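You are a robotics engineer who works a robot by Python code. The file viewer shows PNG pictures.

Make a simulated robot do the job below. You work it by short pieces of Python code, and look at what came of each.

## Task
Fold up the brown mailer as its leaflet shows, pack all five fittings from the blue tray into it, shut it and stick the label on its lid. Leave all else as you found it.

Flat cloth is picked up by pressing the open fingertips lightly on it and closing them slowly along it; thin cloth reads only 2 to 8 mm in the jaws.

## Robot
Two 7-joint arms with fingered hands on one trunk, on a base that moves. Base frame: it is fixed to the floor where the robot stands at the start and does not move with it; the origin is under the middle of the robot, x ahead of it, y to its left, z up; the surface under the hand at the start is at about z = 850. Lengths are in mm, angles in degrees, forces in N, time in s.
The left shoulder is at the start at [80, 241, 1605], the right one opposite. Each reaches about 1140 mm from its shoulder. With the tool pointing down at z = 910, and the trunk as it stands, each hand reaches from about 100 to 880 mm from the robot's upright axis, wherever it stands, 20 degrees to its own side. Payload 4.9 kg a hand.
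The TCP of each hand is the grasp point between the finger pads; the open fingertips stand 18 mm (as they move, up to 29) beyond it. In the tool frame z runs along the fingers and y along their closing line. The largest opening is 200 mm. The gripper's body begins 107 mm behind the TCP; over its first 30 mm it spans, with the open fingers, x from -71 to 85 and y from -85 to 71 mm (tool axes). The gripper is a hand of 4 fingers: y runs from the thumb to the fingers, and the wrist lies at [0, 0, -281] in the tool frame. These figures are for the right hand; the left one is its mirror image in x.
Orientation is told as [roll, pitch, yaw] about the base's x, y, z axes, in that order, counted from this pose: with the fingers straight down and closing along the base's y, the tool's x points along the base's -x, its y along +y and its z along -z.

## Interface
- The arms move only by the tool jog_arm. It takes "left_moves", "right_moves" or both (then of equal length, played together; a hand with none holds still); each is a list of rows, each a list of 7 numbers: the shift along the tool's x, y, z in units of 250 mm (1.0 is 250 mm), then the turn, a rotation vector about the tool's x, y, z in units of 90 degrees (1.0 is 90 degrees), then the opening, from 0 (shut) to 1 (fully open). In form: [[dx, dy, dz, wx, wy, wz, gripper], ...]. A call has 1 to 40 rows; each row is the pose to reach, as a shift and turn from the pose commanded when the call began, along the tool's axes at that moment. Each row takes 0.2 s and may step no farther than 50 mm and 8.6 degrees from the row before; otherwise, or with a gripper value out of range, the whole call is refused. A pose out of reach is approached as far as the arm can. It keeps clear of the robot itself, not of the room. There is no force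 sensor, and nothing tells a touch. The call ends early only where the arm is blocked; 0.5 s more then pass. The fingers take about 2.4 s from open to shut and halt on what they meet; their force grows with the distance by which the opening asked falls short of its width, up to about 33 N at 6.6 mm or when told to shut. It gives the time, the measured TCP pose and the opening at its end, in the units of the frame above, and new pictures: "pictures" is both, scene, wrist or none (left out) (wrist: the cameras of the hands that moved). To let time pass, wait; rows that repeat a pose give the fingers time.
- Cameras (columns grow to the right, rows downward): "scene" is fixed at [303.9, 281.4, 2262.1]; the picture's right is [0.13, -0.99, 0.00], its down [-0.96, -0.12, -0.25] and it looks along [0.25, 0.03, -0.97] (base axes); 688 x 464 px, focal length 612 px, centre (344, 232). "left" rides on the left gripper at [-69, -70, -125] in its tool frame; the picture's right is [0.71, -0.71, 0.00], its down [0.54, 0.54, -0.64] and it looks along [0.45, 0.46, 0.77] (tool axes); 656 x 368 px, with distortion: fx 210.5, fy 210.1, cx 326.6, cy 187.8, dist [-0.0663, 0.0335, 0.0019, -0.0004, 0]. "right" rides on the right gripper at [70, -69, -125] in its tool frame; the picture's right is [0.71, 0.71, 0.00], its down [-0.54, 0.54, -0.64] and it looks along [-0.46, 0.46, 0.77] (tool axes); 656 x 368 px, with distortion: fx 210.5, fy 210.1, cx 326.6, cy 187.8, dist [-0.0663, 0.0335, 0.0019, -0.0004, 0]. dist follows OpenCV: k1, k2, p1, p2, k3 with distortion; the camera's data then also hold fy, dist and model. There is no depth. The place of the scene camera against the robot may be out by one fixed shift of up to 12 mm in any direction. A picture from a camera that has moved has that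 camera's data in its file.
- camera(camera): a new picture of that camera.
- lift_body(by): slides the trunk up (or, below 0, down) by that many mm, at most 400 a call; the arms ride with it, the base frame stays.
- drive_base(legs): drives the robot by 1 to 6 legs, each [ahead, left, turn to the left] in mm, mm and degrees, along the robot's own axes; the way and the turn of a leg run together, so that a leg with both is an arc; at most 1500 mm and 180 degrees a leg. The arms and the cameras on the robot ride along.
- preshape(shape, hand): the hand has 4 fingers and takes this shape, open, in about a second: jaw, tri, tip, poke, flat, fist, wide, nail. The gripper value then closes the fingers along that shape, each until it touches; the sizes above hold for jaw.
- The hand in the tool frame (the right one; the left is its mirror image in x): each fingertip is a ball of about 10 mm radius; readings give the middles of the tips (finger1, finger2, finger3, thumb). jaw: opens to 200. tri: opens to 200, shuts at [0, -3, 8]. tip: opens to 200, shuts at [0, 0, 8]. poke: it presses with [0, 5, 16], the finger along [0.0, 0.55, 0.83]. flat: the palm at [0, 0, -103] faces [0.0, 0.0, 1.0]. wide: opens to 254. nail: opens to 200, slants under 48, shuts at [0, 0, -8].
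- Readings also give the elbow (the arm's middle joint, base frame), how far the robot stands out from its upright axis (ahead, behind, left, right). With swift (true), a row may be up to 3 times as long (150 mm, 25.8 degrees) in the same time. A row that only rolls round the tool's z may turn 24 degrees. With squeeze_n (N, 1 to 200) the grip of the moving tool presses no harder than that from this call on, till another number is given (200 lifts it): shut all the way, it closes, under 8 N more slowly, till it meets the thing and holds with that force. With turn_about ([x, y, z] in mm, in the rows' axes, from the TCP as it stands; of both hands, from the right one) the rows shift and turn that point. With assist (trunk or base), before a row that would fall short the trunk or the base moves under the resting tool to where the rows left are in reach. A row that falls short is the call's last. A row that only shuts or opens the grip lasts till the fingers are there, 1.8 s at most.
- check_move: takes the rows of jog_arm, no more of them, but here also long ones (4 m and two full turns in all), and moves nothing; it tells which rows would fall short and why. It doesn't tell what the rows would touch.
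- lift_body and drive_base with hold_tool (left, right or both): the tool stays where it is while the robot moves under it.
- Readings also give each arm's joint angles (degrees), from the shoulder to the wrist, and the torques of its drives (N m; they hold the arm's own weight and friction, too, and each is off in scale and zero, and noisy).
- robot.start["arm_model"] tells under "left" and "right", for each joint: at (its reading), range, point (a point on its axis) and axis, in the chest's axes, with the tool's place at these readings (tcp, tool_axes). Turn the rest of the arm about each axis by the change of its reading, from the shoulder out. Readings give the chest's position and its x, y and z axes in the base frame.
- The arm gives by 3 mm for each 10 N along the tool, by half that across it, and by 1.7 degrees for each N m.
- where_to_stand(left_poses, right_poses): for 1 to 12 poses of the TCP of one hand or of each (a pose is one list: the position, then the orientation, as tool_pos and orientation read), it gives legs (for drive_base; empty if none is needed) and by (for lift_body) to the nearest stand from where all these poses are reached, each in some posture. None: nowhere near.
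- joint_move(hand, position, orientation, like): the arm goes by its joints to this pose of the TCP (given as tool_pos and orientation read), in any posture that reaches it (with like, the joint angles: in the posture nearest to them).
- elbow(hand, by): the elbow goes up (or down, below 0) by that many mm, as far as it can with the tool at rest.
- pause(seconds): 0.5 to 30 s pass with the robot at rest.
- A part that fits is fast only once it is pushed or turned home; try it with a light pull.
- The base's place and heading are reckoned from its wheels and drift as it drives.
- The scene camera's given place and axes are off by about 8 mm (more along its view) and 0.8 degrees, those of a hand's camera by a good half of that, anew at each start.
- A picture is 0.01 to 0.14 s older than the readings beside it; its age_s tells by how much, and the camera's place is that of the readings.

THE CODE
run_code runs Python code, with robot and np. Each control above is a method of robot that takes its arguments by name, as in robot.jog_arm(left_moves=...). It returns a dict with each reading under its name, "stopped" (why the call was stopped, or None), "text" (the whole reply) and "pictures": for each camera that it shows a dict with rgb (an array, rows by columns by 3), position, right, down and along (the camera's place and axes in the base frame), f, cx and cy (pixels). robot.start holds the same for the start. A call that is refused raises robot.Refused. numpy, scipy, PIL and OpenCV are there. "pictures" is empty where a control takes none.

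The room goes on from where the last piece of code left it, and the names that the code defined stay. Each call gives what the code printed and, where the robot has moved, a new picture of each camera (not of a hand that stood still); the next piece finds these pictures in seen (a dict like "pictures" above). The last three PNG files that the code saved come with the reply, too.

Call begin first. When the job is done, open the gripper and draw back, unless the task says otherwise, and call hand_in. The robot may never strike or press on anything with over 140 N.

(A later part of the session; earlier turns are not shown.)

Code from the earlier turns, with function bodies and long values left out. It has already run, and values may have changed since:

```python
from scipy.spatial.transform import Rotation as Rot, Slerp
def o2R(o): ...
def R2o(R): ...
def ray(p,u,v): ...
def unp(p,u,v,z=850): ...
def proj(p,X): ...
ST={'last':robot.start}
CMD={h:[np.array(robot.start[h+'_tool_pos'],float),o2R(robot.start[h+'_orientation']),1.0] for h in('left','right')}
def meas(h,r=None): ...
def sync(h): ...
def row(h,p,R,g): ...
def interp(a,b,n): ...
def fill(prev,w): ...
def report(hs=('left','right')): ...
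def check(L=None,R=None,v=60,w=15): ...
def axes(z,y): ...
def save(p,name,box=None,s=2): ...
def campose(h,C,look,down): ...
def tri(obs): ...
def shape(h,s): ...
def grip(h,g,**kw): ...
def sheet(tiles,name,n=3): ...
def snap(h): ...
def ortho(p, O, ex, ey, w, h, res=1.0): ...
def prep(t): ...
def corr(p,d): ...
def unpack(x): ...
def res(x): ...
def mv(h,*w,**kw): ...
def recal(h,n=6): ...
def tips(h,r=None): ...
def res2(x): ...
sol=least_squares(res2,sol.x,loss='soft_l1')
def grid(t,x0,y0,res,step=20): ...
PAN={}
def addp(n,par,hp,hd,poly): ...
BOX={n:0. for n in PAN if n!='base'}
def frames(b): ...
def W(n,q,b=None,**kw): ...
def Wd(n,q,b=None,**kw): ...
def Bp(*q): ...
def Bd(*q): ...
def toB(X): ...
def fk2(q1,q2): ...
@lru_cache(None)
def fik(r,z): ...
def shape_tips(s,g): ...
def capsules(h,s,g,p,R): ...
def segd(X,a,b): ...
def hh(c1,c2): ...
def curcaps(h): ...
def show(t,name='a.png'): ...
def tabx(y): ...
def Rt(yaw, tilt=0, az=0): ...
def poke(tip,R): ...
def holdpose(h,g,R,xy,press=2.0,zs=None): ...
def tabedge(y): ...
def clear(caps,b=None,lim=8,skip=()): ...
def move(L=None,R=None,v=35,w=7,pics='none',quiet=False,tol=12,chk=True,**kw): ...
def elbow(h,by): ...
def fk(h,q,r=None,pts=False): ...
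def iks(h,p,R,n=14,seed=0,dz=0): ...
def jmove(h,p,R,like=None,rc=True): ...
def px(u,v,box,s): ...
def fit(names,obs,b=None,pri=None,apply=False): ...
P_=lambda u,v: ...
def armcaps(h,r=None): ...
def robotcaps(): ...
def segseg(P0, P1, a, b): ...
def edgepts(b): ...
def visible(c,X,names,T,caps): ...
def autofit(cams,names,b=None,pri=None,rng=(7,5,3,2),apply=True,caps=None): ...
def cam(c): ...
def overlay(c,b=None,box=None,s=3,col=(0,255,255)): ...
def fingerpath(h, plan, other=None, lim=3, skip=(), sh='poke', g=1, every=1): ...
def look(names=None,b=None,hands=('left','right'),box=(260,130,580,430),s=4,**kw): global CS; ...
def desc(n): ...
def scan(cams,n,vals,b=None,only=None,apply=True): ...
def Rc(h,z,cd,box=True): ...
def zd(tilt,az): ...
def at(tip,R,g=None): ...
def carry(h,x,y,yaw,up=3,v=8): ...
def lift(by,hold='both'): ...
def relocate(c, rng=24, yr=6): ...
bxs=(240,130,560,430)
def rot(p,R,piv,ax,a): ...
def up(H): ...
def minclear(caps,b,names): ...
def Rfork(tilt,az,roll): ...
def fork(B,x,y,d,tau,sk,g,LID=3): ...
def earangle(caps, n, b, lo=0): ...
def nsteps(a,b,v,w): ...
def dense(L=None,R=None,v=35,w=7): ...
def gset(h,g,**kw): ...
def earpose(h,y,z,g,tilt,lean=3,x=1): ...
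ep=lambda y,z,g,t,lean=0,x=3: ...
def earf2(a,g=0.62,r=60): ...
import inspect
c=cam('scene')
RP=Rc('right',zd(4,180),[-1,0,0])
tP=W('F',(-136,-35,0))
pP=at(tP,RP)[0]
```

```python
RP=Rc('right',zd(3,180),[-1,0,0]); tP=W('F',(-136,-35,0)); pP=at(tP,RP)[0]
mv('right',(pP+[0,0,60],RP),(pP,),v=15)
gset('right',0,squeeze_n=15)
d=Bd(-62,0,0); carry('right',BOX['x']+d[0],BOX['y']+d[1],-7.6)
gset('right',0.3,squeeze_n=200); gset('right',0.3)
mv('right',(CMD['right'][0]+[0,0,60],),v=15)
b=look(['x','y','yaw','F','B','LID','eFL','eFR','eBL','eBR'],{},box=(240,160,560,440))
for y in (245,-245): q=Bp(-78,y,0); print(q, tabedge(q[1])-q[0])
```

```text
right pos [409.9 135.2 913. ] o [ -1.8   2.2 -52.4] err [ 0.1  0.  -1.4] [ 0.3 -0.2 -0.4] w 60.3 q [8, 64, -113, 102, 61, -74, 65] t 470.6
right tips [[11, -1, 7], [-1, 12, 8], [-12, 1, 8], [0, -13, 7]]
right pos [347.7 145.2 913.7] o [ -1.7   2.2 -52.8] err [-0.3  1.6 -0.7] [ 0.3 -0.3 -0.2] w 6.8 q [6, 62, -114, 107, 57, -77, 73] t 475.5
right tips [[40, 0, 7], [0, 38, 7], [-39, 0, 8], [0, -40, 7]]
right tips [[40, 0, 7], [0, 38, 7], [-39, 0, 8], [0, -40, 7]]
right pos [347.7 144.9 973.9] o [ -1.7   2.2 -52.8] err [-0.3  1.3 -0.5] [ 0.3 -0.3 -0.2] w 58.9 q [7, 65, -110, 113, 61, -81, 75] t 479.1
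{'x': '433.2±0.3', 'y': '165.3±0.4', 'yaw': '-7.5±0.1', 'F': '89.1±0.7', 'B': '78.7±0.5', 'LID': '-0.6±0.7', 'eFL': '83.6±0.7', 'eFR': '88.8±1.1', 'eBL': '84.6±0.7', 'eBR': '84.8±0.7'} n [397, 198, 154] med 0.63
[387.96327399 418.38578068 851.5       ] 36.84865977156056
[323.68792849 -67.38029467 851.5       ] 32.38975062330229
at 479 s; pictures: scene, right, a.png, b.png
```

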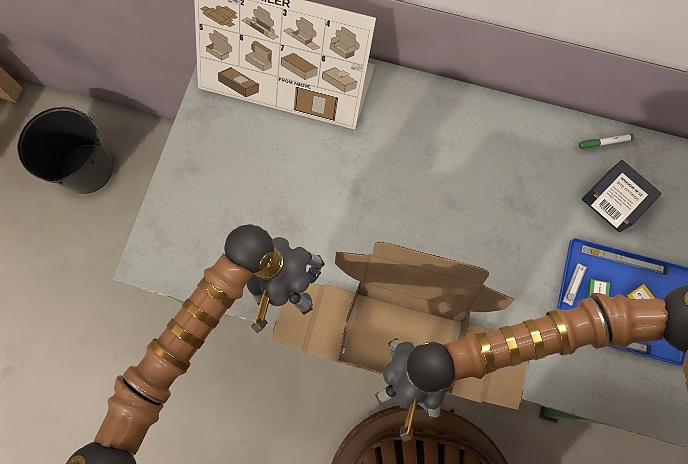

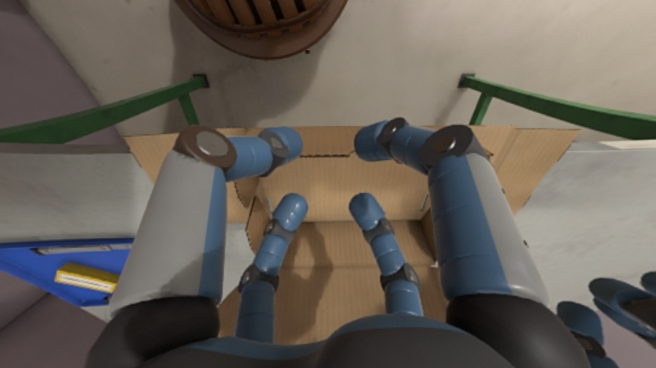

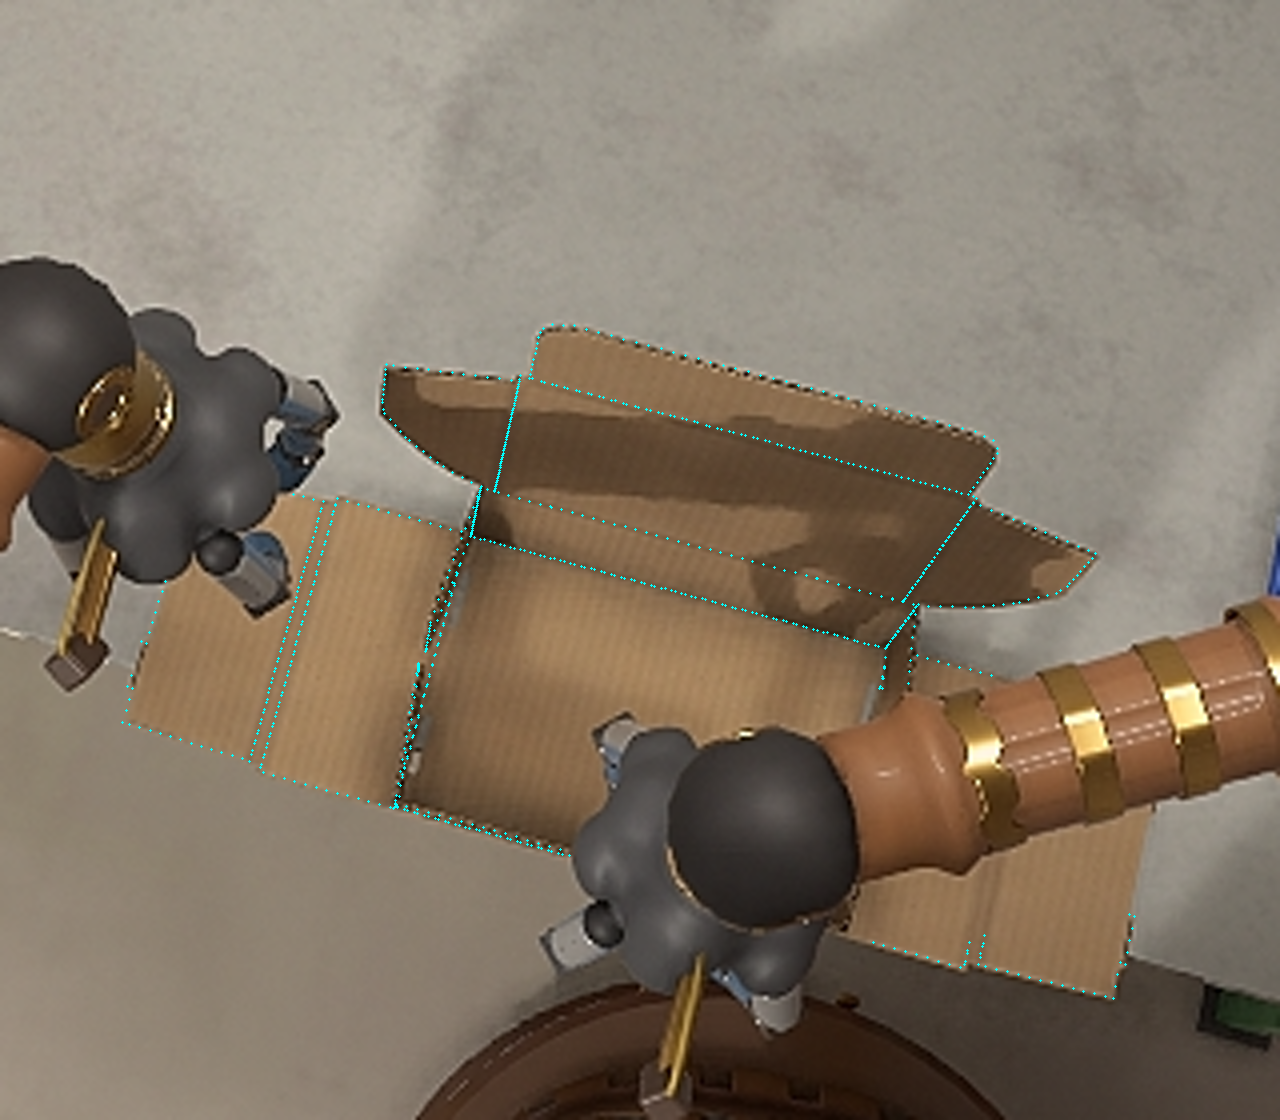

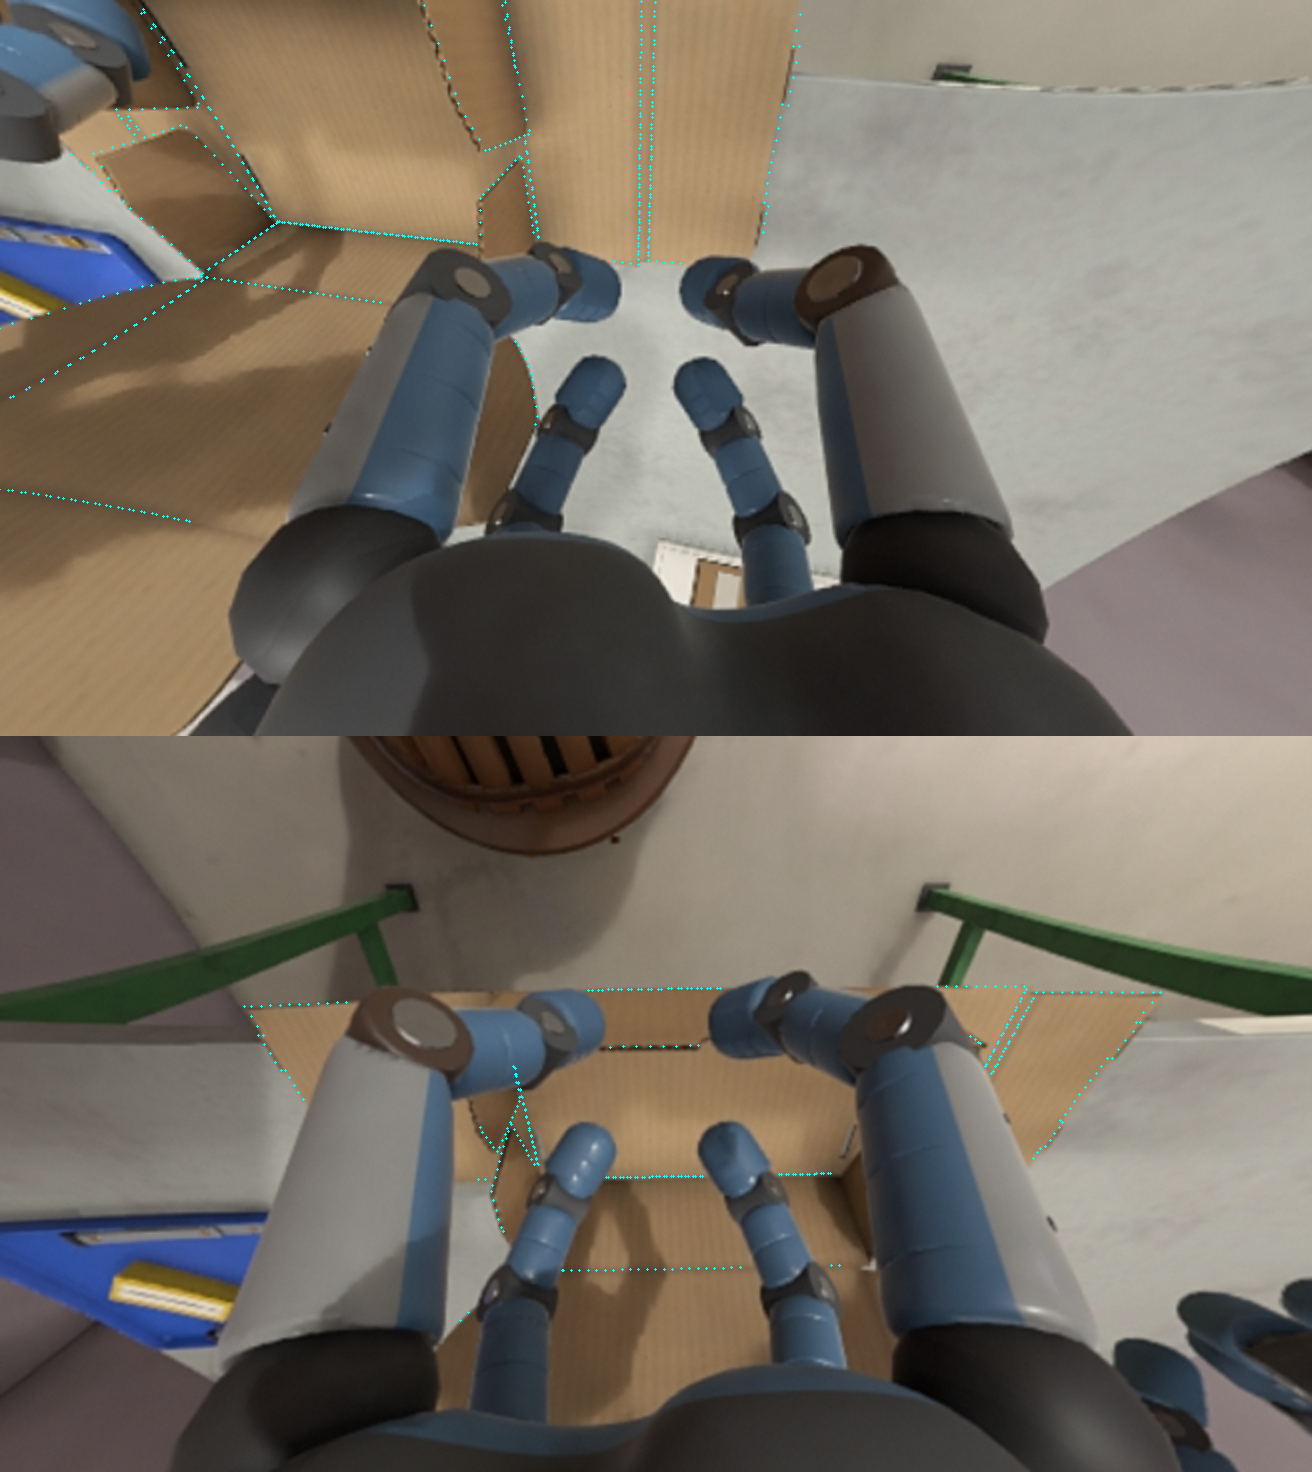

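```python
def Rp(h,tilt,az,roll=0):
    # poke orientation: tool z tilted, thumb underneath; roll about tool z
    z=Bd(*zd(tilt,az)); up=np.array([0,0,1.]); y=up-z*(up@z); y/=np.linalg.norm(y); x=np.cross(y,z)
    return np.c_[x,y,z]@Rot.from_euler('z',roll,degrees=True).as_matrix()
Rh=Rc('right',zd(0,0),[-1,0,0]); ph=holdpose('right',0.2,Rh,(0,-10),press=4,zs=854)
oc=capsules('right','jaw',0.2,ph,Rh); print(clear(oc,BOX,15))
def sideplan(s,R,x=-62,Y=245,angs=(0,15,30,45,60,75,90)):
    k='SL' if s>0 else 'SR'
    return [(W(k,(x,s*Y,-12),**{k:a}),R,{k:a}) for a in angs]
for tilt,az,roll in [(55,0,0),(55,-15,0),(60,-25,0),(65,-30,0),(70,-30,0)]:
    R=Rp('left',tilt,az,roll); print('---',tilt,az,roll)
    fingerpath('left',sideplan(1,R,angs=(0,30,60,90)),oc,lim=8)
    p=poke(sideplan(1,R)[0][0],R)[0]; print(iks('left',p,R,n=6)[:2])
```

```text
{'f1b/base': 12.7, 'f1tip/base': -2.5, 'f2b/base': 12.7, 'f2tip/base': -2.5, 'f3b/base': 12.7, 'f3tip/base': -2.5, 'thb/base': 12.7, 'thtip/base': -2.5, 'f1tip/table': 0.0, 'f2tip/table': 0.0, 'f3tip/table': 0.0, 'thtip/table': 0.0}
--- 55 0 0
{'SL': 0} [-62. 245. -12.] {'f1b/SL': 1.7, 'f1tip/SL': 1.7, 'thb/IL': 1.2, 'thtip/IL': -1.3} (119.9, 'f1a', 'f1a') {}
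{'SL': 30} [-62. 235.  49.] {'thb/IL': 1.5, 'thtip/IL': -1.0} (108.1, 'f1a', 'f1a') {}
{'SL': 60} [-62. 196.  97.] {'f2tip/IL': 5.0, 'thb/IL': 2.5, 'thtip/IL': -0.1} (76.9, 'f1a', 'palm') {}
{'SL': 90} [-62. 138. 118.] {'f2tip/IL': 4.9, 'thb/IL': 3.9, 'thtip/IL': 1.0} (33.3, 'f1a', 'cam') {}
[(35, [34, -31, 16, 109, 63, -56, -79], [-88.0, 144.0, 1124.0]), (34, [27, -32, 18, 109, 64, -53, -77], [-106.0, 162.0, 1128.0])]
--- 55 -15 0
{'SL': 0} [-62. 245. -12.] {'f3b/IL': 7.0, 'f3tip/IL': 4.1, 'thb/IL': 0.7, 'thtip/IL': -1.3} (143.3, 'f1a', 'f1a') {}
{'SL': 30} [-62. 235.  49.] {'f3tip/IL': 7.2, 'thb/IL': 3.6, 'thtip/IL': 1.0} (132.3, 'f1a', 'f1a') {}
{'SL': 60} [-62. 196.  97.] {'f2tip/IL': 1.5, 'thb/IL': 6.6, 'thtip/IL': 1.1} (102.7, 'f1a', 'palm') {}
{'SL': 90} [-62. 138. 118.] {'thtip/IL': 1.1} (53.3, 'f1a', 'cam') {}
[(41, [25, -25, 25, 104, 66, -71, -87], [-67.0, 194.0, 1107.0]), (39, [38, -23, 18, 104, 63, -76, -90], [-35.0, 169.0, 1101.0])]
--- 60 -25 0
{'SL': 0} [-62. 245. -12.] {'f3b/IL': 8.0, 'f3tip/IL': 1.6, 'thb/IL': 1.7, 'thtip/IL': 0.0} (163.5, 'f1a', 'f1a') {}
{'SL': 30} [-62. 235.  49.] {'thb/IL': 6.3, 'thtip/IL': 1.1} (151.4, 'f1a', 'f1a') {}
{'SL': 60} [-62. 196.  97.] {'f2tip/IL': -0.4, 'thtip/IL': 1.1} (121.3, 'f1b', 'palm') {}
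{'SL': 90} [-62. 138. 118.] {'thtip/IL': 1.1} (72.0, 'f1a', 'cam') {}
[(38, [10, -22, 39, 96, 75, -77, -95], [-62.0, 246.0, 1102.0]), (35, [16, -20, 35, 96, 73, -80, -96], [-46.0, 231.0, 1097.0])]
--- 65 -30 0
{'SL': 0} [-62. 245. -12.] {'f3b/IL': 6.5, 'f3tip/IL': -0.3, 'thb/IL': 3.1, 'thtip/IL': 1.1} (175.3, 'f1a', 'f1a') {}
{'SL': 30} [-62. 235.  49.] {'thtip/IL': 1.1} (160.3, 'f1b', 'f1a') {}
{'SL': 60} [-62. 196.  97.] {'f2tip/IL': -0.3, 'thtip/IL': 1.1} (128.9, 'f1b', 'palm') {}
{'SL': 90} [-62. 138. 118.] {'thtip/IL': 1.1} (81.5, 'f1tip', 'palm') {}
[(28, [12, -17, 42, 90, 77, -87, -102], [-25.0, 250.0, 1092.0]), (25, [21, -15, 36, 90, 73, -90, -103], [-6.0, 236.0, 1088.0])]
--- 70 -30 0
{'SL': 0} [-62. 245. -12.] {'f3b/IL': 7.2, 'f3tip/IL': -1.2, 'thb/IL': 5.0, 'thtip/IL': 1.1} (178.2, 'f1a', 'f1a') {}
{'SL': 30} [-62. 235.  49.] {'thtip/IL': 1.1} (161.4, 'f1b', 'f1a') {}
{'SL': 60} [-62. 196.  97.] {'f2tip/IL': 1.0, 'thtip/IL': 1.1} (130.4, 'f1tip', 'palm') {}
{'SL': 90} [-62. 138. 118.] {'thtip/IL': 1.1} (82.7, 'f1tip', 'palm') {}
[(29, [4, -17, 47, 85, 84, -86, -106], [-30.0, 265.0, 1093.0]), (26, [13, -15, 43, 85, 80, -89, -106], [-11.0, 251.0, 1089.0])]
at 479 s; pictures: none, as the robot has not moved
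```

```python
Rh=Rc('right',zd(0,0),[-1,0,0]); ph=holdpose('right',0.2,Rh,(5,20),press=5,zs=854)
oc=capsules('right','jaw',0.2,ph,Rh)
def sideplan2(h,s,rows):
    k='SL' if s>0 else 'SR'
    return [(W(k,(x,s*Y,-12),**{k:a}),Rp(h,t,az,ro),{k:a}) for a,x,Y,t,az,ro in rows]
rowsL=[(0,-63,245,57,-8,0),(15,-63,243,57,-10,0),(30,-63,240,57,-15,0),(45,-62,236,55,-22,0),(60,-60,232,52,-32,0),(75,-56,228,50,-42,0),(90,-50,224,50,-50,0)]
planL=sideplan2('left',1,rowsL)
fingerpath('left',planL,oc,lim=8)
for t,R,a in planL[::3]: print(iks('left',*poke(t,R),n=6)[:2])
mv('right',(CMD['right'][0]+[0,0,10],),(ph+[0,0,110],Rh,0.2)); gset('right',0.2)
mv('right',(ph+[0,0,15],),v=20); mv('right',(ph,),v=5)
```

```text
{'SL': 0} [-63. 245. -12.] {'f3b/IL': 7.1, 'f3tip/IL': 6.4, 'thb/IL': 2.5, 'thtip/IL': -0.6} (112.6, 'f1a', 'f1a') {}
{'SL': 15} [-63. 242.  19.] {'f3tip/IL': 4.4, 'thb/IL': 3.2, 'thtip/IL': 0.1} (108.5, 'f1a', 'f1a') {}
{'SL': 30} [-63. 231.  46.] {'thb/IL': 4.7, 'thtip/IL': 1.0} (110.2, 'f1a', 'f1a') {}
{'SL': 45} [-62. 212.  69.] {'thb/IL': 6.3, 'thtip/IL': 1.1} (108.0, 'f1tip', 'f1a') {}
{'SL': 60} [-60. 190.  85.] {'f2tip/IL': -2.6, 'thtip/IL': 1.0} (99.6, 'f1b', 'palm') {}
{'SL': 75} [-56. 164.  95.] {'thtip/TL': 7.8, 'f2b/IL': -1.0, 'f2tip/IL': -10.2, 'thtip/IL': 1.1} (76.2, 'f2b', 'palm') {}
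{'SL': 90} [-50. 139.  98.] {'thtip/TL': 4.9, 'f2b/IL': -5.3, 'f2tip/IL': -5.0, 'thtip/IL': 1.1} (51.5, 'f2tip', 'palm') {}
[(39, [34, -27, 19, 105, 67, -66, -87], [-66.0, 160.0, 1112.0]), (38, [28, -28, 22, 105, 69, -63, -86], [-82.0, 173.0, 1115.0])]
[(31, [27, -26, 24, 116, 65, -82, -81], [-73.0, 184.0, 1110.0]), (28, [40, -24, 17, 116, 61, -87, -84], [-39.0, 158.0, 1104.0])]
[(22, [-7, -25, 40, 119, 66, -93, -81], [-75.0, 288.0, 1109.0]), (13, [15, -19, 27, 119, 60, -102, -85], [-35.0, 232.0, 1094.0])]
right pos [441.6 185.1 976.5] o [  0.1  -0.1 -52.8] err [ 0.9  0.7 -0.5] [-0.  -0.1 -0.3] w 41.2 q [3, 68, -106, 101, 65, -80, 66] t 480.4
right tips [[30, 0, 8], [-1, 30, 8], [-30, 0, 9], [0, -30, 8]]
right pos [441.8 184.4 881.7] o [  0.3  -0.1 -52.8] err [ 1.1 -0.  -0.3] [ 0.1 -0.3 -0.3] w 40.5 q [1, 62, -110, 91, 60, -72, 63] t 482.4
right pos [442.9 185.6 872.9] o [  0.4   0.  -52.8] err [2.2 1.2 5.9] [ 0.2 -0.3 -0.3] w 40.6 q [0, 61, -110, 90, 59, -72, 62] t 483.3
at 483 s; pictures: scene, right
```

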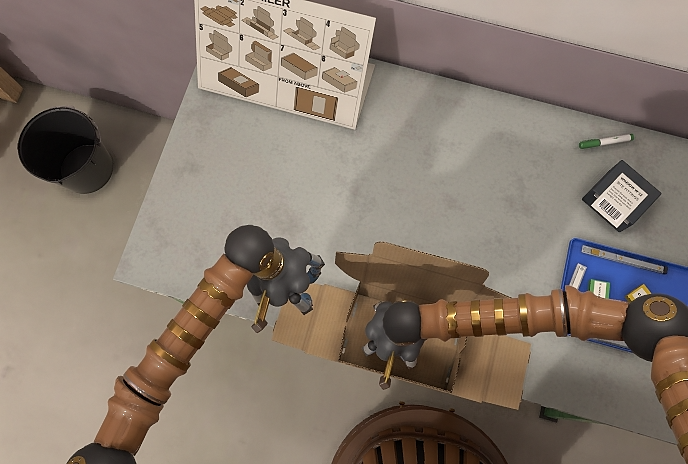

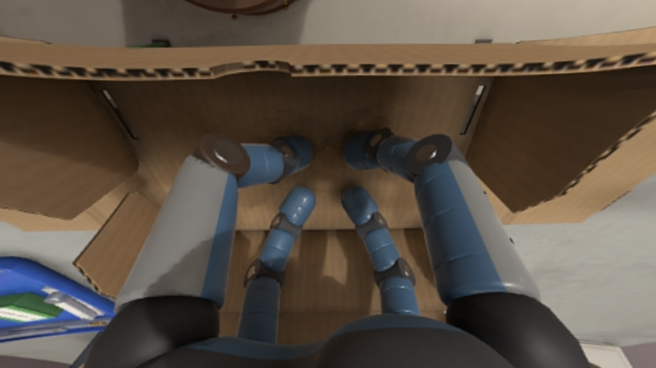

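```python
rowsL=[(0,-63,245,57,-8,0),(15,-63,245,57,-8,0),(30,-63,246,57,-10,0),(45,-63,247,58,-10,0),(60,-63,248,58,-12,0),(75,-63,248,57,-16,0),(90,-62,248,55,-22,0)]
planL=sideplan2('left',1,rowsL)
fingerpath('left',planL,oc,lim=8)
mv('left',(CMD['left'][0]+[-40,30,70],),v=30)
shape('left','poke')
t0,R0,_=planL[0]
pre=poke(t0+Bd(-70,10,60),R0)
print(iks('left',*pre,n=8)[:3])
print(clear(capsules('left','poke',1,*pre),BOX,40))
pm=(pre[0]+[0,20,80],R0)
print(pm[0],CMD['left'][0])
jmove('left',*pm,like=[30,-27,19,115,67,-70,-87])
```

```text
{'SL': 0} [-63. 245. -12.] {'f3b/IL': 7.1, 'f3tip/IL': 6.4, 'thb/IL': 2.5, 'thtip/IL': -0.6} (112.6, 'f1a', 'f1a') {}
{'SL': 15} [-63. 244.  19.] {'f3tip/IL': 6.3, 'thb/IL': 3.1, 'thtip/IL': 0.0} (106.5, 'f1a', 'f1a') {}
{'SL': 30} [-63. 236.  49.] {'thb/IL': 4.2, 'thtip/IL': 0.9} (105.7, 'f1a', 'f1a') {}
{'SL': 45} [-63. 220.  77.] {'thb/IL': 5.5, 'thtip/IL': 1.0} (97.7, 'f1a', 'palm') {}
{'SL': 60} [-63. 198.  99.] {'f2tip/IL': 3.9, 'thb/IL': 7.0, 'thtip/IL': 1.1} (81.3, 'f1a', 'cam') {}
{'SL': 75} [-63. 170. 114.] {'f2tip/IL': 2.5, 'thtip/IL': 1.1} (59.0, 'f1a', 'cam') {}
{'SL': 90} [-62. 138. 122.] {'thtip/IL': 1.1} (40.9, 'f1a', 'cam') {}
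left pos [ 466.1  437.5 1081.6] o [   8.8   -8.1 -141.9] err [ 0.7  1.2 -1.1] [ 0.  -0.4  0. ] w 40.7 q [96, 64, -98, 122, 74, -92, -24] t 484.4
[(33, [41, -30, 24, 114, 69, -79, -87], [-75.0, 131.0, 1121.0]), (33, [40, -30, 25, 114, 69, -78, -86], [-79.0, 133.0, 1122.0]), (33, [35, -31, 27, 114, 70, -76, -85], [-96.0, 142.0, 1126.0])]
{}
[328.1244731  457.35610935 983.96604009] [ 465.44501009  436.33918816 1082.7356538 ]
left pos [328.3 457.2 984.3] o [-0.1  0.1  0.2] err [ 0.2 -0.2  0.3] [-0.1  0.1  0.2] w 0.0 q [-48, 42, 118, 133, -38, -106, 0] t 497.4
at 497 s; pictures: scene, left
```

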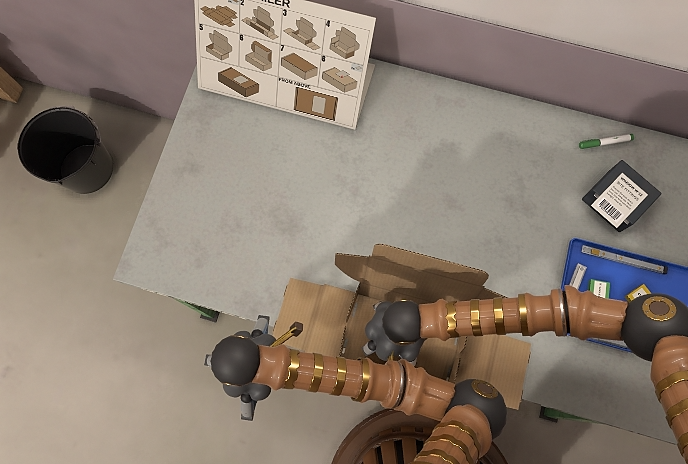

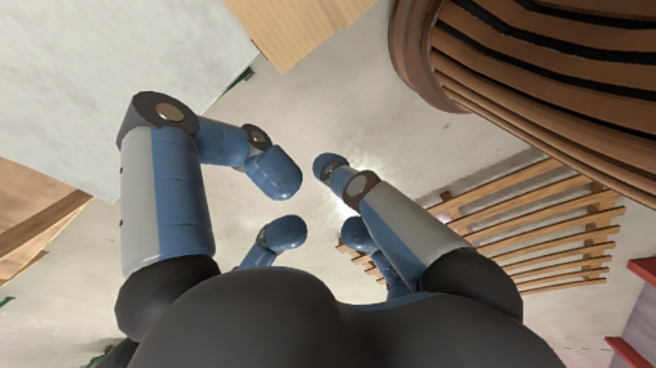

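```python
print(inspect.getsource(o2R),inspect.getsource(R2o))
RpL=R0.copy()
R0=np.diag([-1.,1.,-1.])
import types,builtins
used=set()
def names(co):
    s=set(co.co_names)
    for c in co.co_consts:
        if isinstance(c,types.CodeType): s|=names(c)
    return s
for n,f in list(globals().items()):
    if isinstance(f,types.FunctionType) and f.__globals__ is globals(): used|=names(f.__code__)
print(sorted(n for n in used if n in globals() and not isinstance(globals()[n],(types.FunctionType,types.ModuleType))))
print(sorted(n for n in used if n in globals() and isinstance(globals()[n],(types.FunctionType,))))
sync('left'); report(); print(R2o(RpL), ST['last']['left_elbow'])
print(hh(armcaps('left'),curcaps('right')+armcaps('right')), clear(armcaps('left'),BOX,100))
```

```text
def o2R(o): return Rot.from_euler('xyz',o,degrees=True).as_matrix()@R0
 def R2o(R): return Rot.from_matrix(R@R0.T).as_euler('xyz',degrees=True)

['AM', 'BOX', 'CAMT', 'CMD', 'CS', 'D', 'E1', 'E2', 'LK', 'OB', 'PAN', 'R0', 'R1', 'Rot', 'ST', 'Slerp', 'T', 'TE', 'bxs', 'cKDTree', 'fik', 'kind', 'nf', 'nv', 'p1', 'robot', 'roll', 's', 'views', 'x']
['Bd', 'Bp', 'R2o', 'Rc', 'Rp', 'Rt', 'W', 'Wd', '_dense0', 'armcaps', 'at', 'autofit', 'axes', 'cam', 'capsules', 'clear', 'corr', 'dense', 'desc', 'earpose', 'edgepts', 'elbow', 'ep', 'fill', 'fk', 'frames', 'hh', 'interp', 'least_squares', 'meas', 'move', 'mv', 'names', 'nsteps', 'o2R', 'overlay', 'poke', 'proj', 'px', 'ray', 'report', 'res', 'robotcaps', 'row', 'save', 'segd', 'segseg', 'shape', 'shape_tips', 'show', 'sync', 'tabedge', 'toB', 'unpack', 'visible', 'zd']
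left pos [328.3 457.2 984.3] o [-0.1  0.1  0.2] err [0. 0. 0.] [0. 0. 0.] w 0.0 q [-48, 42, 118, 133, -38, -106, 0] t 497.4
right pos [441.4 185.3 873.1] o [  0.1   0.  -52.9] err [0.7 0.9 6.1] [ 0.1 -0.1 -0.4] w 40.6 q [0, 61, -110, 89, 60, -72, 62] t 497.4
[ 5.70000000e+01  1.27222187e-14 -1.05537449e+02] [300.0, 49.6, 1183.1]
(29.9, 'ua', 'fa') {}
at 497 s; pictures: none, as the robot has not moved
```

```python
mv('left',([300,520,1060],),v=30)
pgoal=np.array([330,530,1060.])
sol=iks('left',pgoal,RpL,n=8); print(sol[:3])
qa=np.array(ST['last']['left_joint angles']); qb=np.array(sol[0][1],float)
for u in np.linspace(0,1,9):
    pp,RR=fk('left',qa+(qb-qa)*u); print(pp.round(),clear(capsules('left','poke',1,pp,RR),BOX,60))
```

```text
Traceback (most recent call last):
  File "code78", line 1, in <module>
    mv('left',([300,520,1060],),v=30)
    ~~^^^^^^^^^^^^^^^^^^^^^^^^^^^^^^^
  File "code13", line 2, in mv
    def mv(h,*w,**kw): return move(**{h[0].upper():list(w)},**kw)
                              ~~~~^^^^^^^^^^^^^^^^^^^^^^^^^^^^^^^
  File "code20", line 8, in move
    if 'every row is in reach' not in t: raise RuntimeError('CHECK: '+t)
                                         ^^^^^^^^^^^^^^^^^^^^^^^^^^^^^^^
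RuntimeError: CHECK: left hand would fall short: row 4 (row 4: the arm would meet the other arm; short by 27.0 mm and 0.0 degrees; another posture of the arm reaches the last pose; with assist the robot looks for a place from which the rows are in reach)
left fingertips at the last pose, as now bent (base frame): [[334.0, 520.0, 1099.0], [300.0, 554.0, 1098.0], [266.0, 520.0, 1099.0], [300.0, 520.0, 1052.0]]
at 497 s; pictures: scene
```

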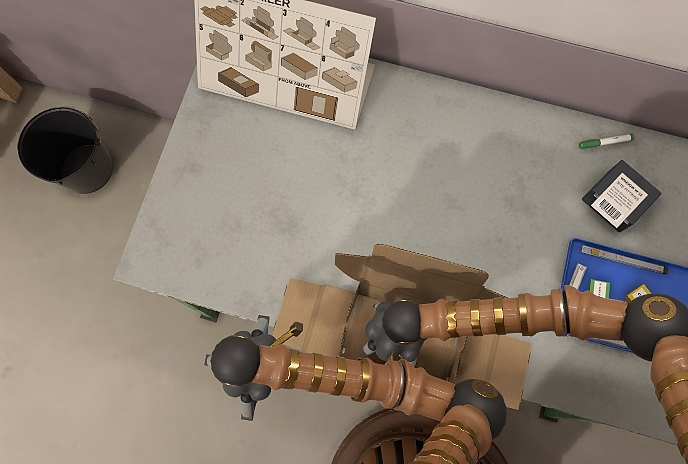

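```python
for pgoal in ([300,520,1000.],[330,530,1060.]):
  pgoal=np.array(pgoal)
  sol=iks('left',pgoal,RpL,n=8); print(sol[:3])
  qa=np.array(ST['last']['left_joint angles']); qb=np.array(sol[0][1],float)
  for u in np.linspace(0,1,9):
    pp,RR,P=fk('left',qa+(qb-qa)*u,pts=True); ac=[('ua',P[1],P[3],68),('fa',P[3],P[5],52)]
    print(pp.round(),P[3].round(),clear(capsules('left','poke',1,pp,RR)+ac,BOX,60),hh(ac,armcaps('right')+curcaps('right')))
```

```text
[(21, [33, -21, 43, 119, 72, -94, -77], [-50.0, 190.0, 1101.0]), (19, [37, -20, 41, 119, 71, -96, -78], [-37.0, 187.0, 1097.0]), (17, [43, -19, 37, 119, 69, -98, -79], [-21.0, 183.0, 1094.0])]
[323. 458. 987.] [ 297.   51. 1185.] {} (29.9, 'ua', 'fa')
[ 365.  560. 1020.] [ 293.  122. 1152.] {} (29.2, 'ua', 'fa')
[ 387.  636. 1056.] [ 269.  186. 1125.] {} (50.8, 'ua', 'fa')
[ 395.  683. 1082.] [ 227.  237. 1105.] {} (69.6, 'ua', 'cam')
[ 392.  699. 1088.] [ 172.  269. 1090.] {} (114.2, 'ua', 'cam')
[ 378.  688. 1075.] [ 111.  281. 1082.] {} (168.2, 'ua', 'cam')
[ 357.  652. 1049.] [  50.  272. 1081.] {} (221.4, 'ua', 'cam')
[ 330.  593. 1020.] [  -5.  241. 1087.] {} (270.0, 'ua', 'cam')
[ 306.  520. 1002.] [ -48.  193. 1100.] {} (312.2, 'ua', 'cam')
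[(21, [-9, -45, 60, 125, 86, -64, -61], [-213.0, 325.0, 1196.0]), (18, [26, -18, 49, 125, 71, -97, -68], [-34.0, 220.0, 1094.0]), (16, [30, -17, 47, 125, 71, -99, -69], [-24.0, 217.0, 1092.0])]
[323. 458. 987.] [ 297.   51. 1185.] {} (29.9, 'ua', 'fa')
[ 365.  571. 1021.] [ 265.  117. 1139.] {} (58.8, 'ua', 'fa')
[ 401.  647. 1067.] [ 219.  180. 1106.] {} (72.9, 'ua', 'cam')
[ 431.  683. 1106.] [ 159.  236. 1087.] {} (114.9, 'ua', 'cam')
[ 449.  684. 1125.] [  90.  282. 1081.] {} (187.5, 'ua', 'cam')
[ 449.  659. 1122.] [  13.  314. 1090.] {} (269.7, 'ua', 'cam')
[ 428.  619. 1102.] [ -66.  332. 1113.] {} (344.1, 'ua', 'ua')
[ 386.  571. 1079.] [-143.  335. 1149.] {} (344.1, 'ua', 'ua')
[ 328.  524. 1060.] [-214.  323. 1197.] {} (344.1, 'ua', 'ua')
at 497 s; pictures: none, as the robot has not moved
```

```python
jmove('left',np.array([330,530,1060.]),RpL,like=[-9,-45,60,125,86,-64,-61])
tL0=planL[0][0]
wp=[poke(tL0+Bd(-60,10,60),RpL),poke(tL0+Bd(-50,0,-10),RpL)]
wall=wp+[poke(tL0+Bd(0,0,-10),RpL)]+[poke(t,R) for t,R,a in planL]
print(check(L=wall)['text'])
mv('left',*wp,v=25)
b=look(['x','y','yaw','F','B','LID'],{},box=(200,160,560,460),s=3)
```

```text
left pos [ 329.7  531.  1060. ] o [  56.9    0.  -105.7] err [-0.3  1.   0. ] [ 0.   0.1 -0.2] w 0.0 q [-8, -44, 60, 125, 86, -65, -62] t 504.9
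every row is in reach
left fingertips at the last pose, as now bent (base frame): [[339.0, 300.0, 1000.0], [374.0, 320.0, 1027.0], [373.0, 359.0, 1000.0], [390.0, 311.0, 973.0]]
every row is in reach
left fingertips at the last pose, as now bent (base frame): [[339.0, 300.0, 1000.0], [374.0, 320.0, 1027.0], [373.0, 359.0, 1000.0], [390.0, 311.0, 973.0]]
left pos [347.2 423.8 834.9] o [ 5.720e+01  1.000e-01 -1.058e+02] err [ 0.6 -1.   0.9] [ 0.  -0.2 -0.3] w 0.0 q [2, -39, 33, 104, 84, -48, -87] t 507.6
{'x': '432.6±0.2', 'y': '165.4±0.3', 'yaw': '-7.7±0.1', 'F': '90.7±0.3', 'B': '78.8±1.0', 'LID': '0.3±1.4'} n [413, 52, 182] med 0.65
at 508 s; pictures: scene, left, a.png, b.png
```

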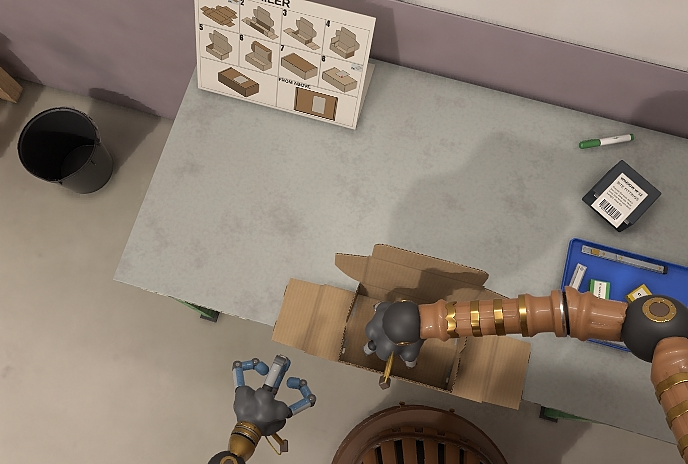

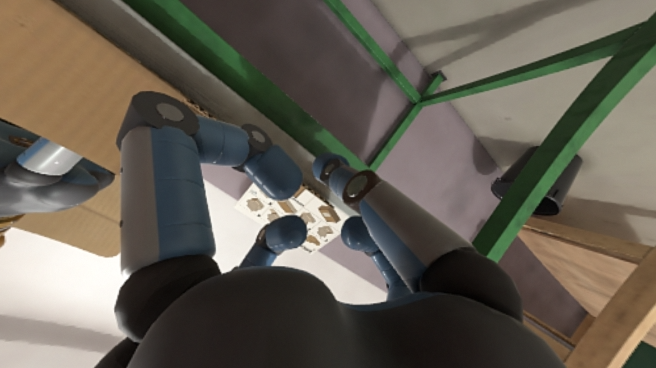

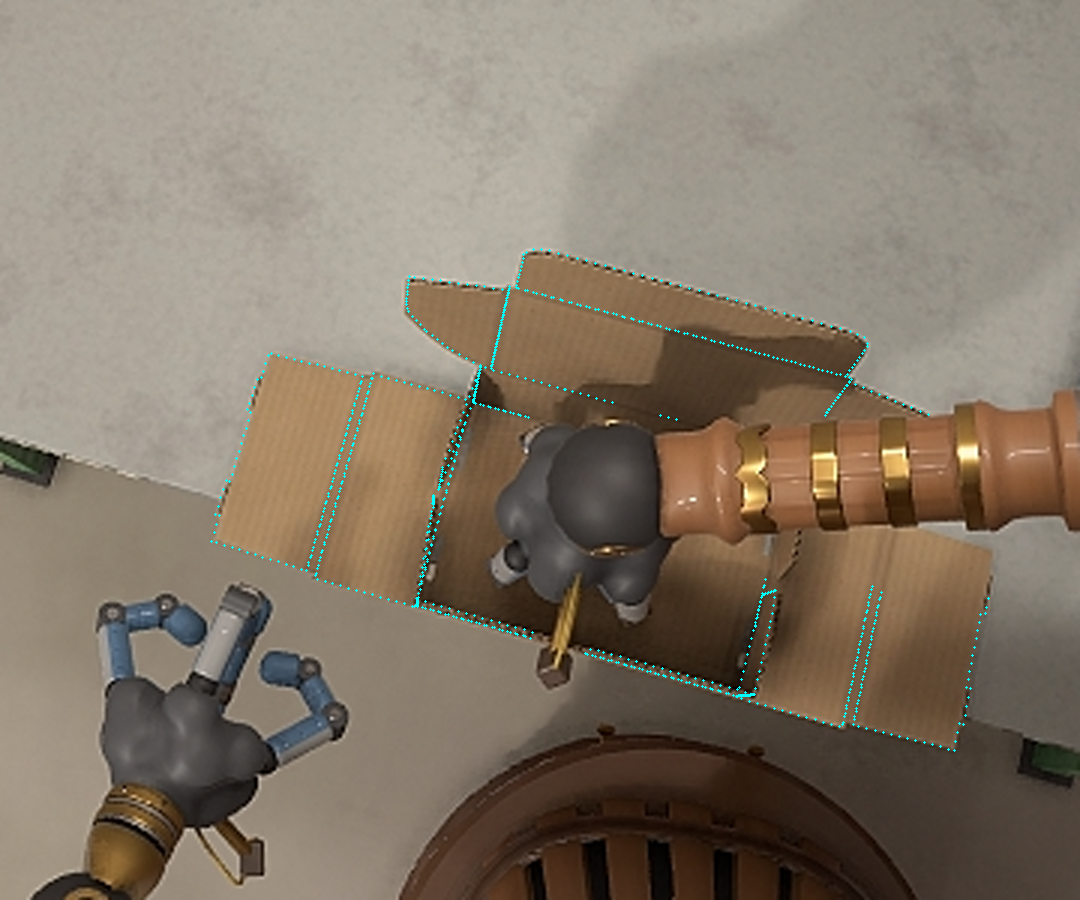

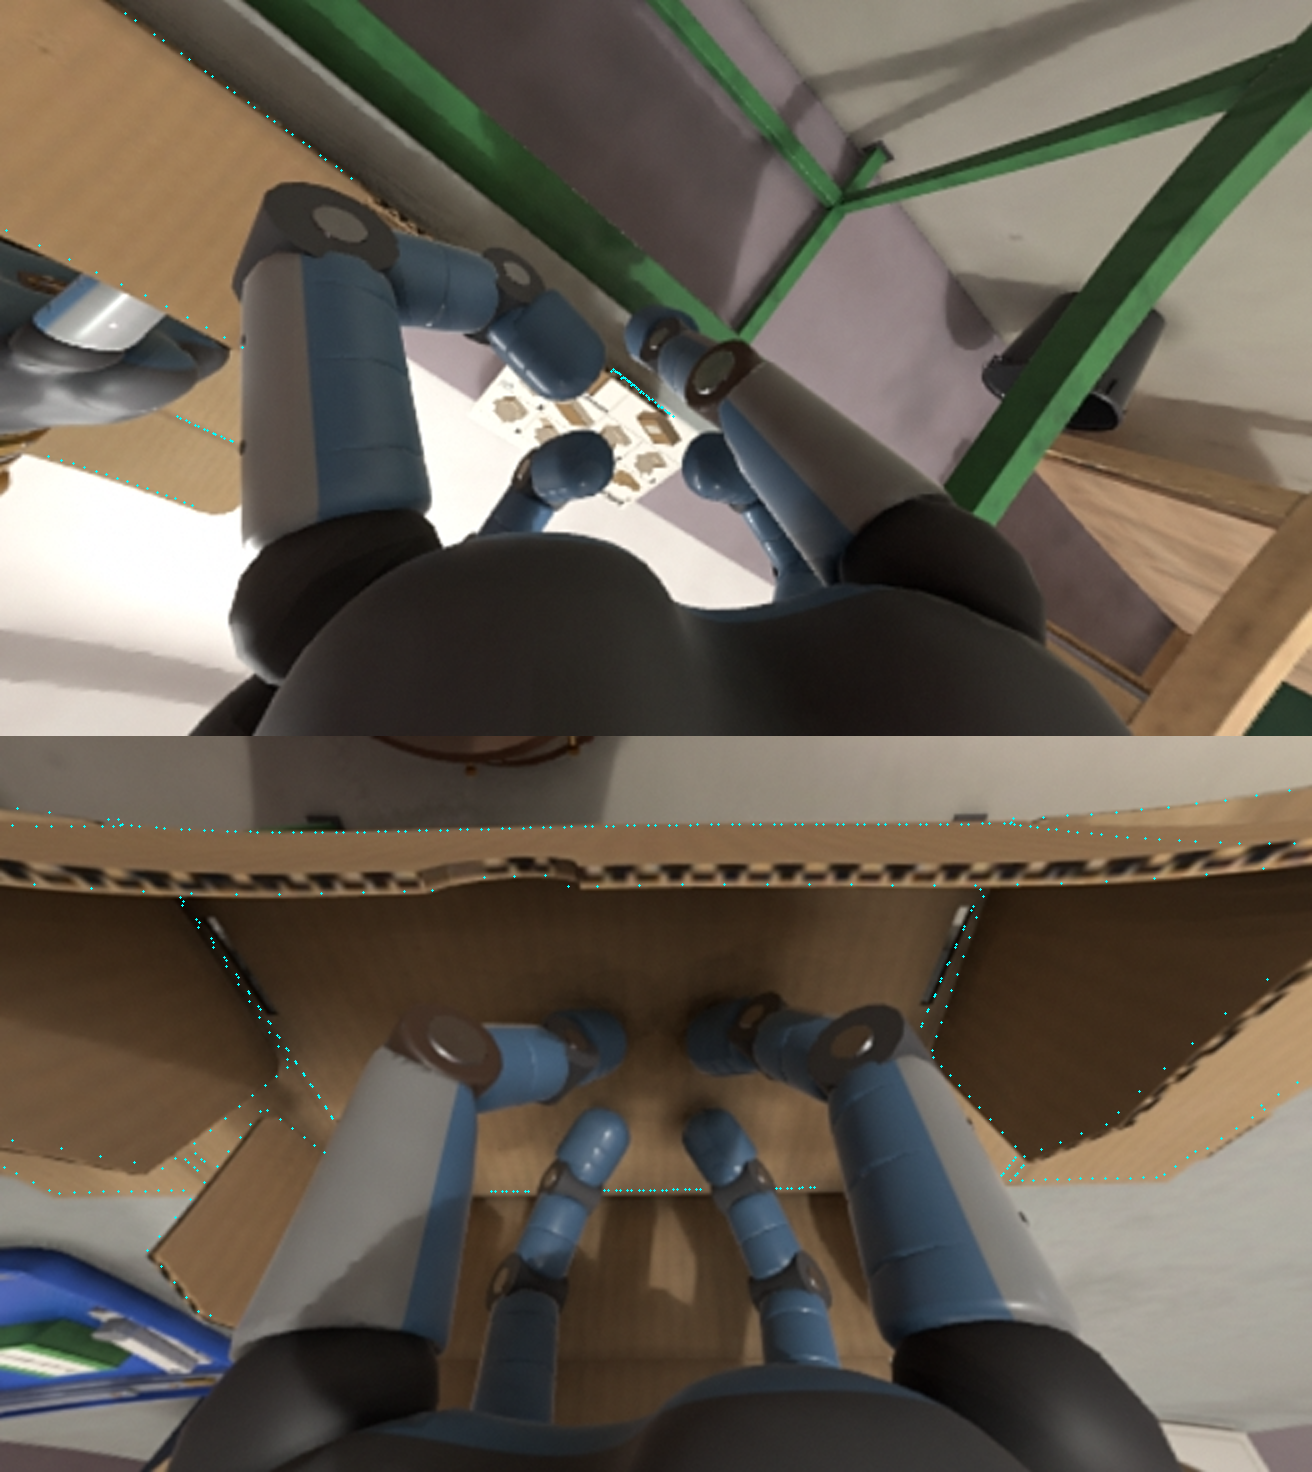

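```python
planL=sideplan2('left',1,rowsL); tL0=planL[0][0]
mv('left',poke(tL0+Bd(-1,0,-6),planL[0][1]),v=10)
mv('left',*[poke(t,R) for t,R,a in planL[:4]],v=9)
b=look(['x','y','yaw','SL','TL','IL'],{'SL':45},box=(200,160,560,460),s=3)
```

```text
left pos [395.  419.2 837.9] o [ 5.690e+01  1.000e-01 -1.057e+02] err [-0.3  0.6 -0.1] [ 0.1  0.1 -0. ] w 0.0 q [1, -35, 32, 104, 78, -47, -81] t 509.1
left pos [393.7 393.8 933. ] o [  57.9    0.  -107.9] err [ 0.7 -0.4  0.4] [ 0.   0.1 -0.2] w 0.0 q [1, -41, 32, 119, 73, -50, -69] t 512.2
{'x': '432.4±0.2', 'y': '165.7±0.3', 'yaw': '-7.7±0.1', 'SL': '42.8±0.7', 'TL': '4.1±10.5', 'IL': '2.6±11.0'} n [414, 162, 173] med 0.64
at 512 s; pictures: scene, left, a.png, b.png
```

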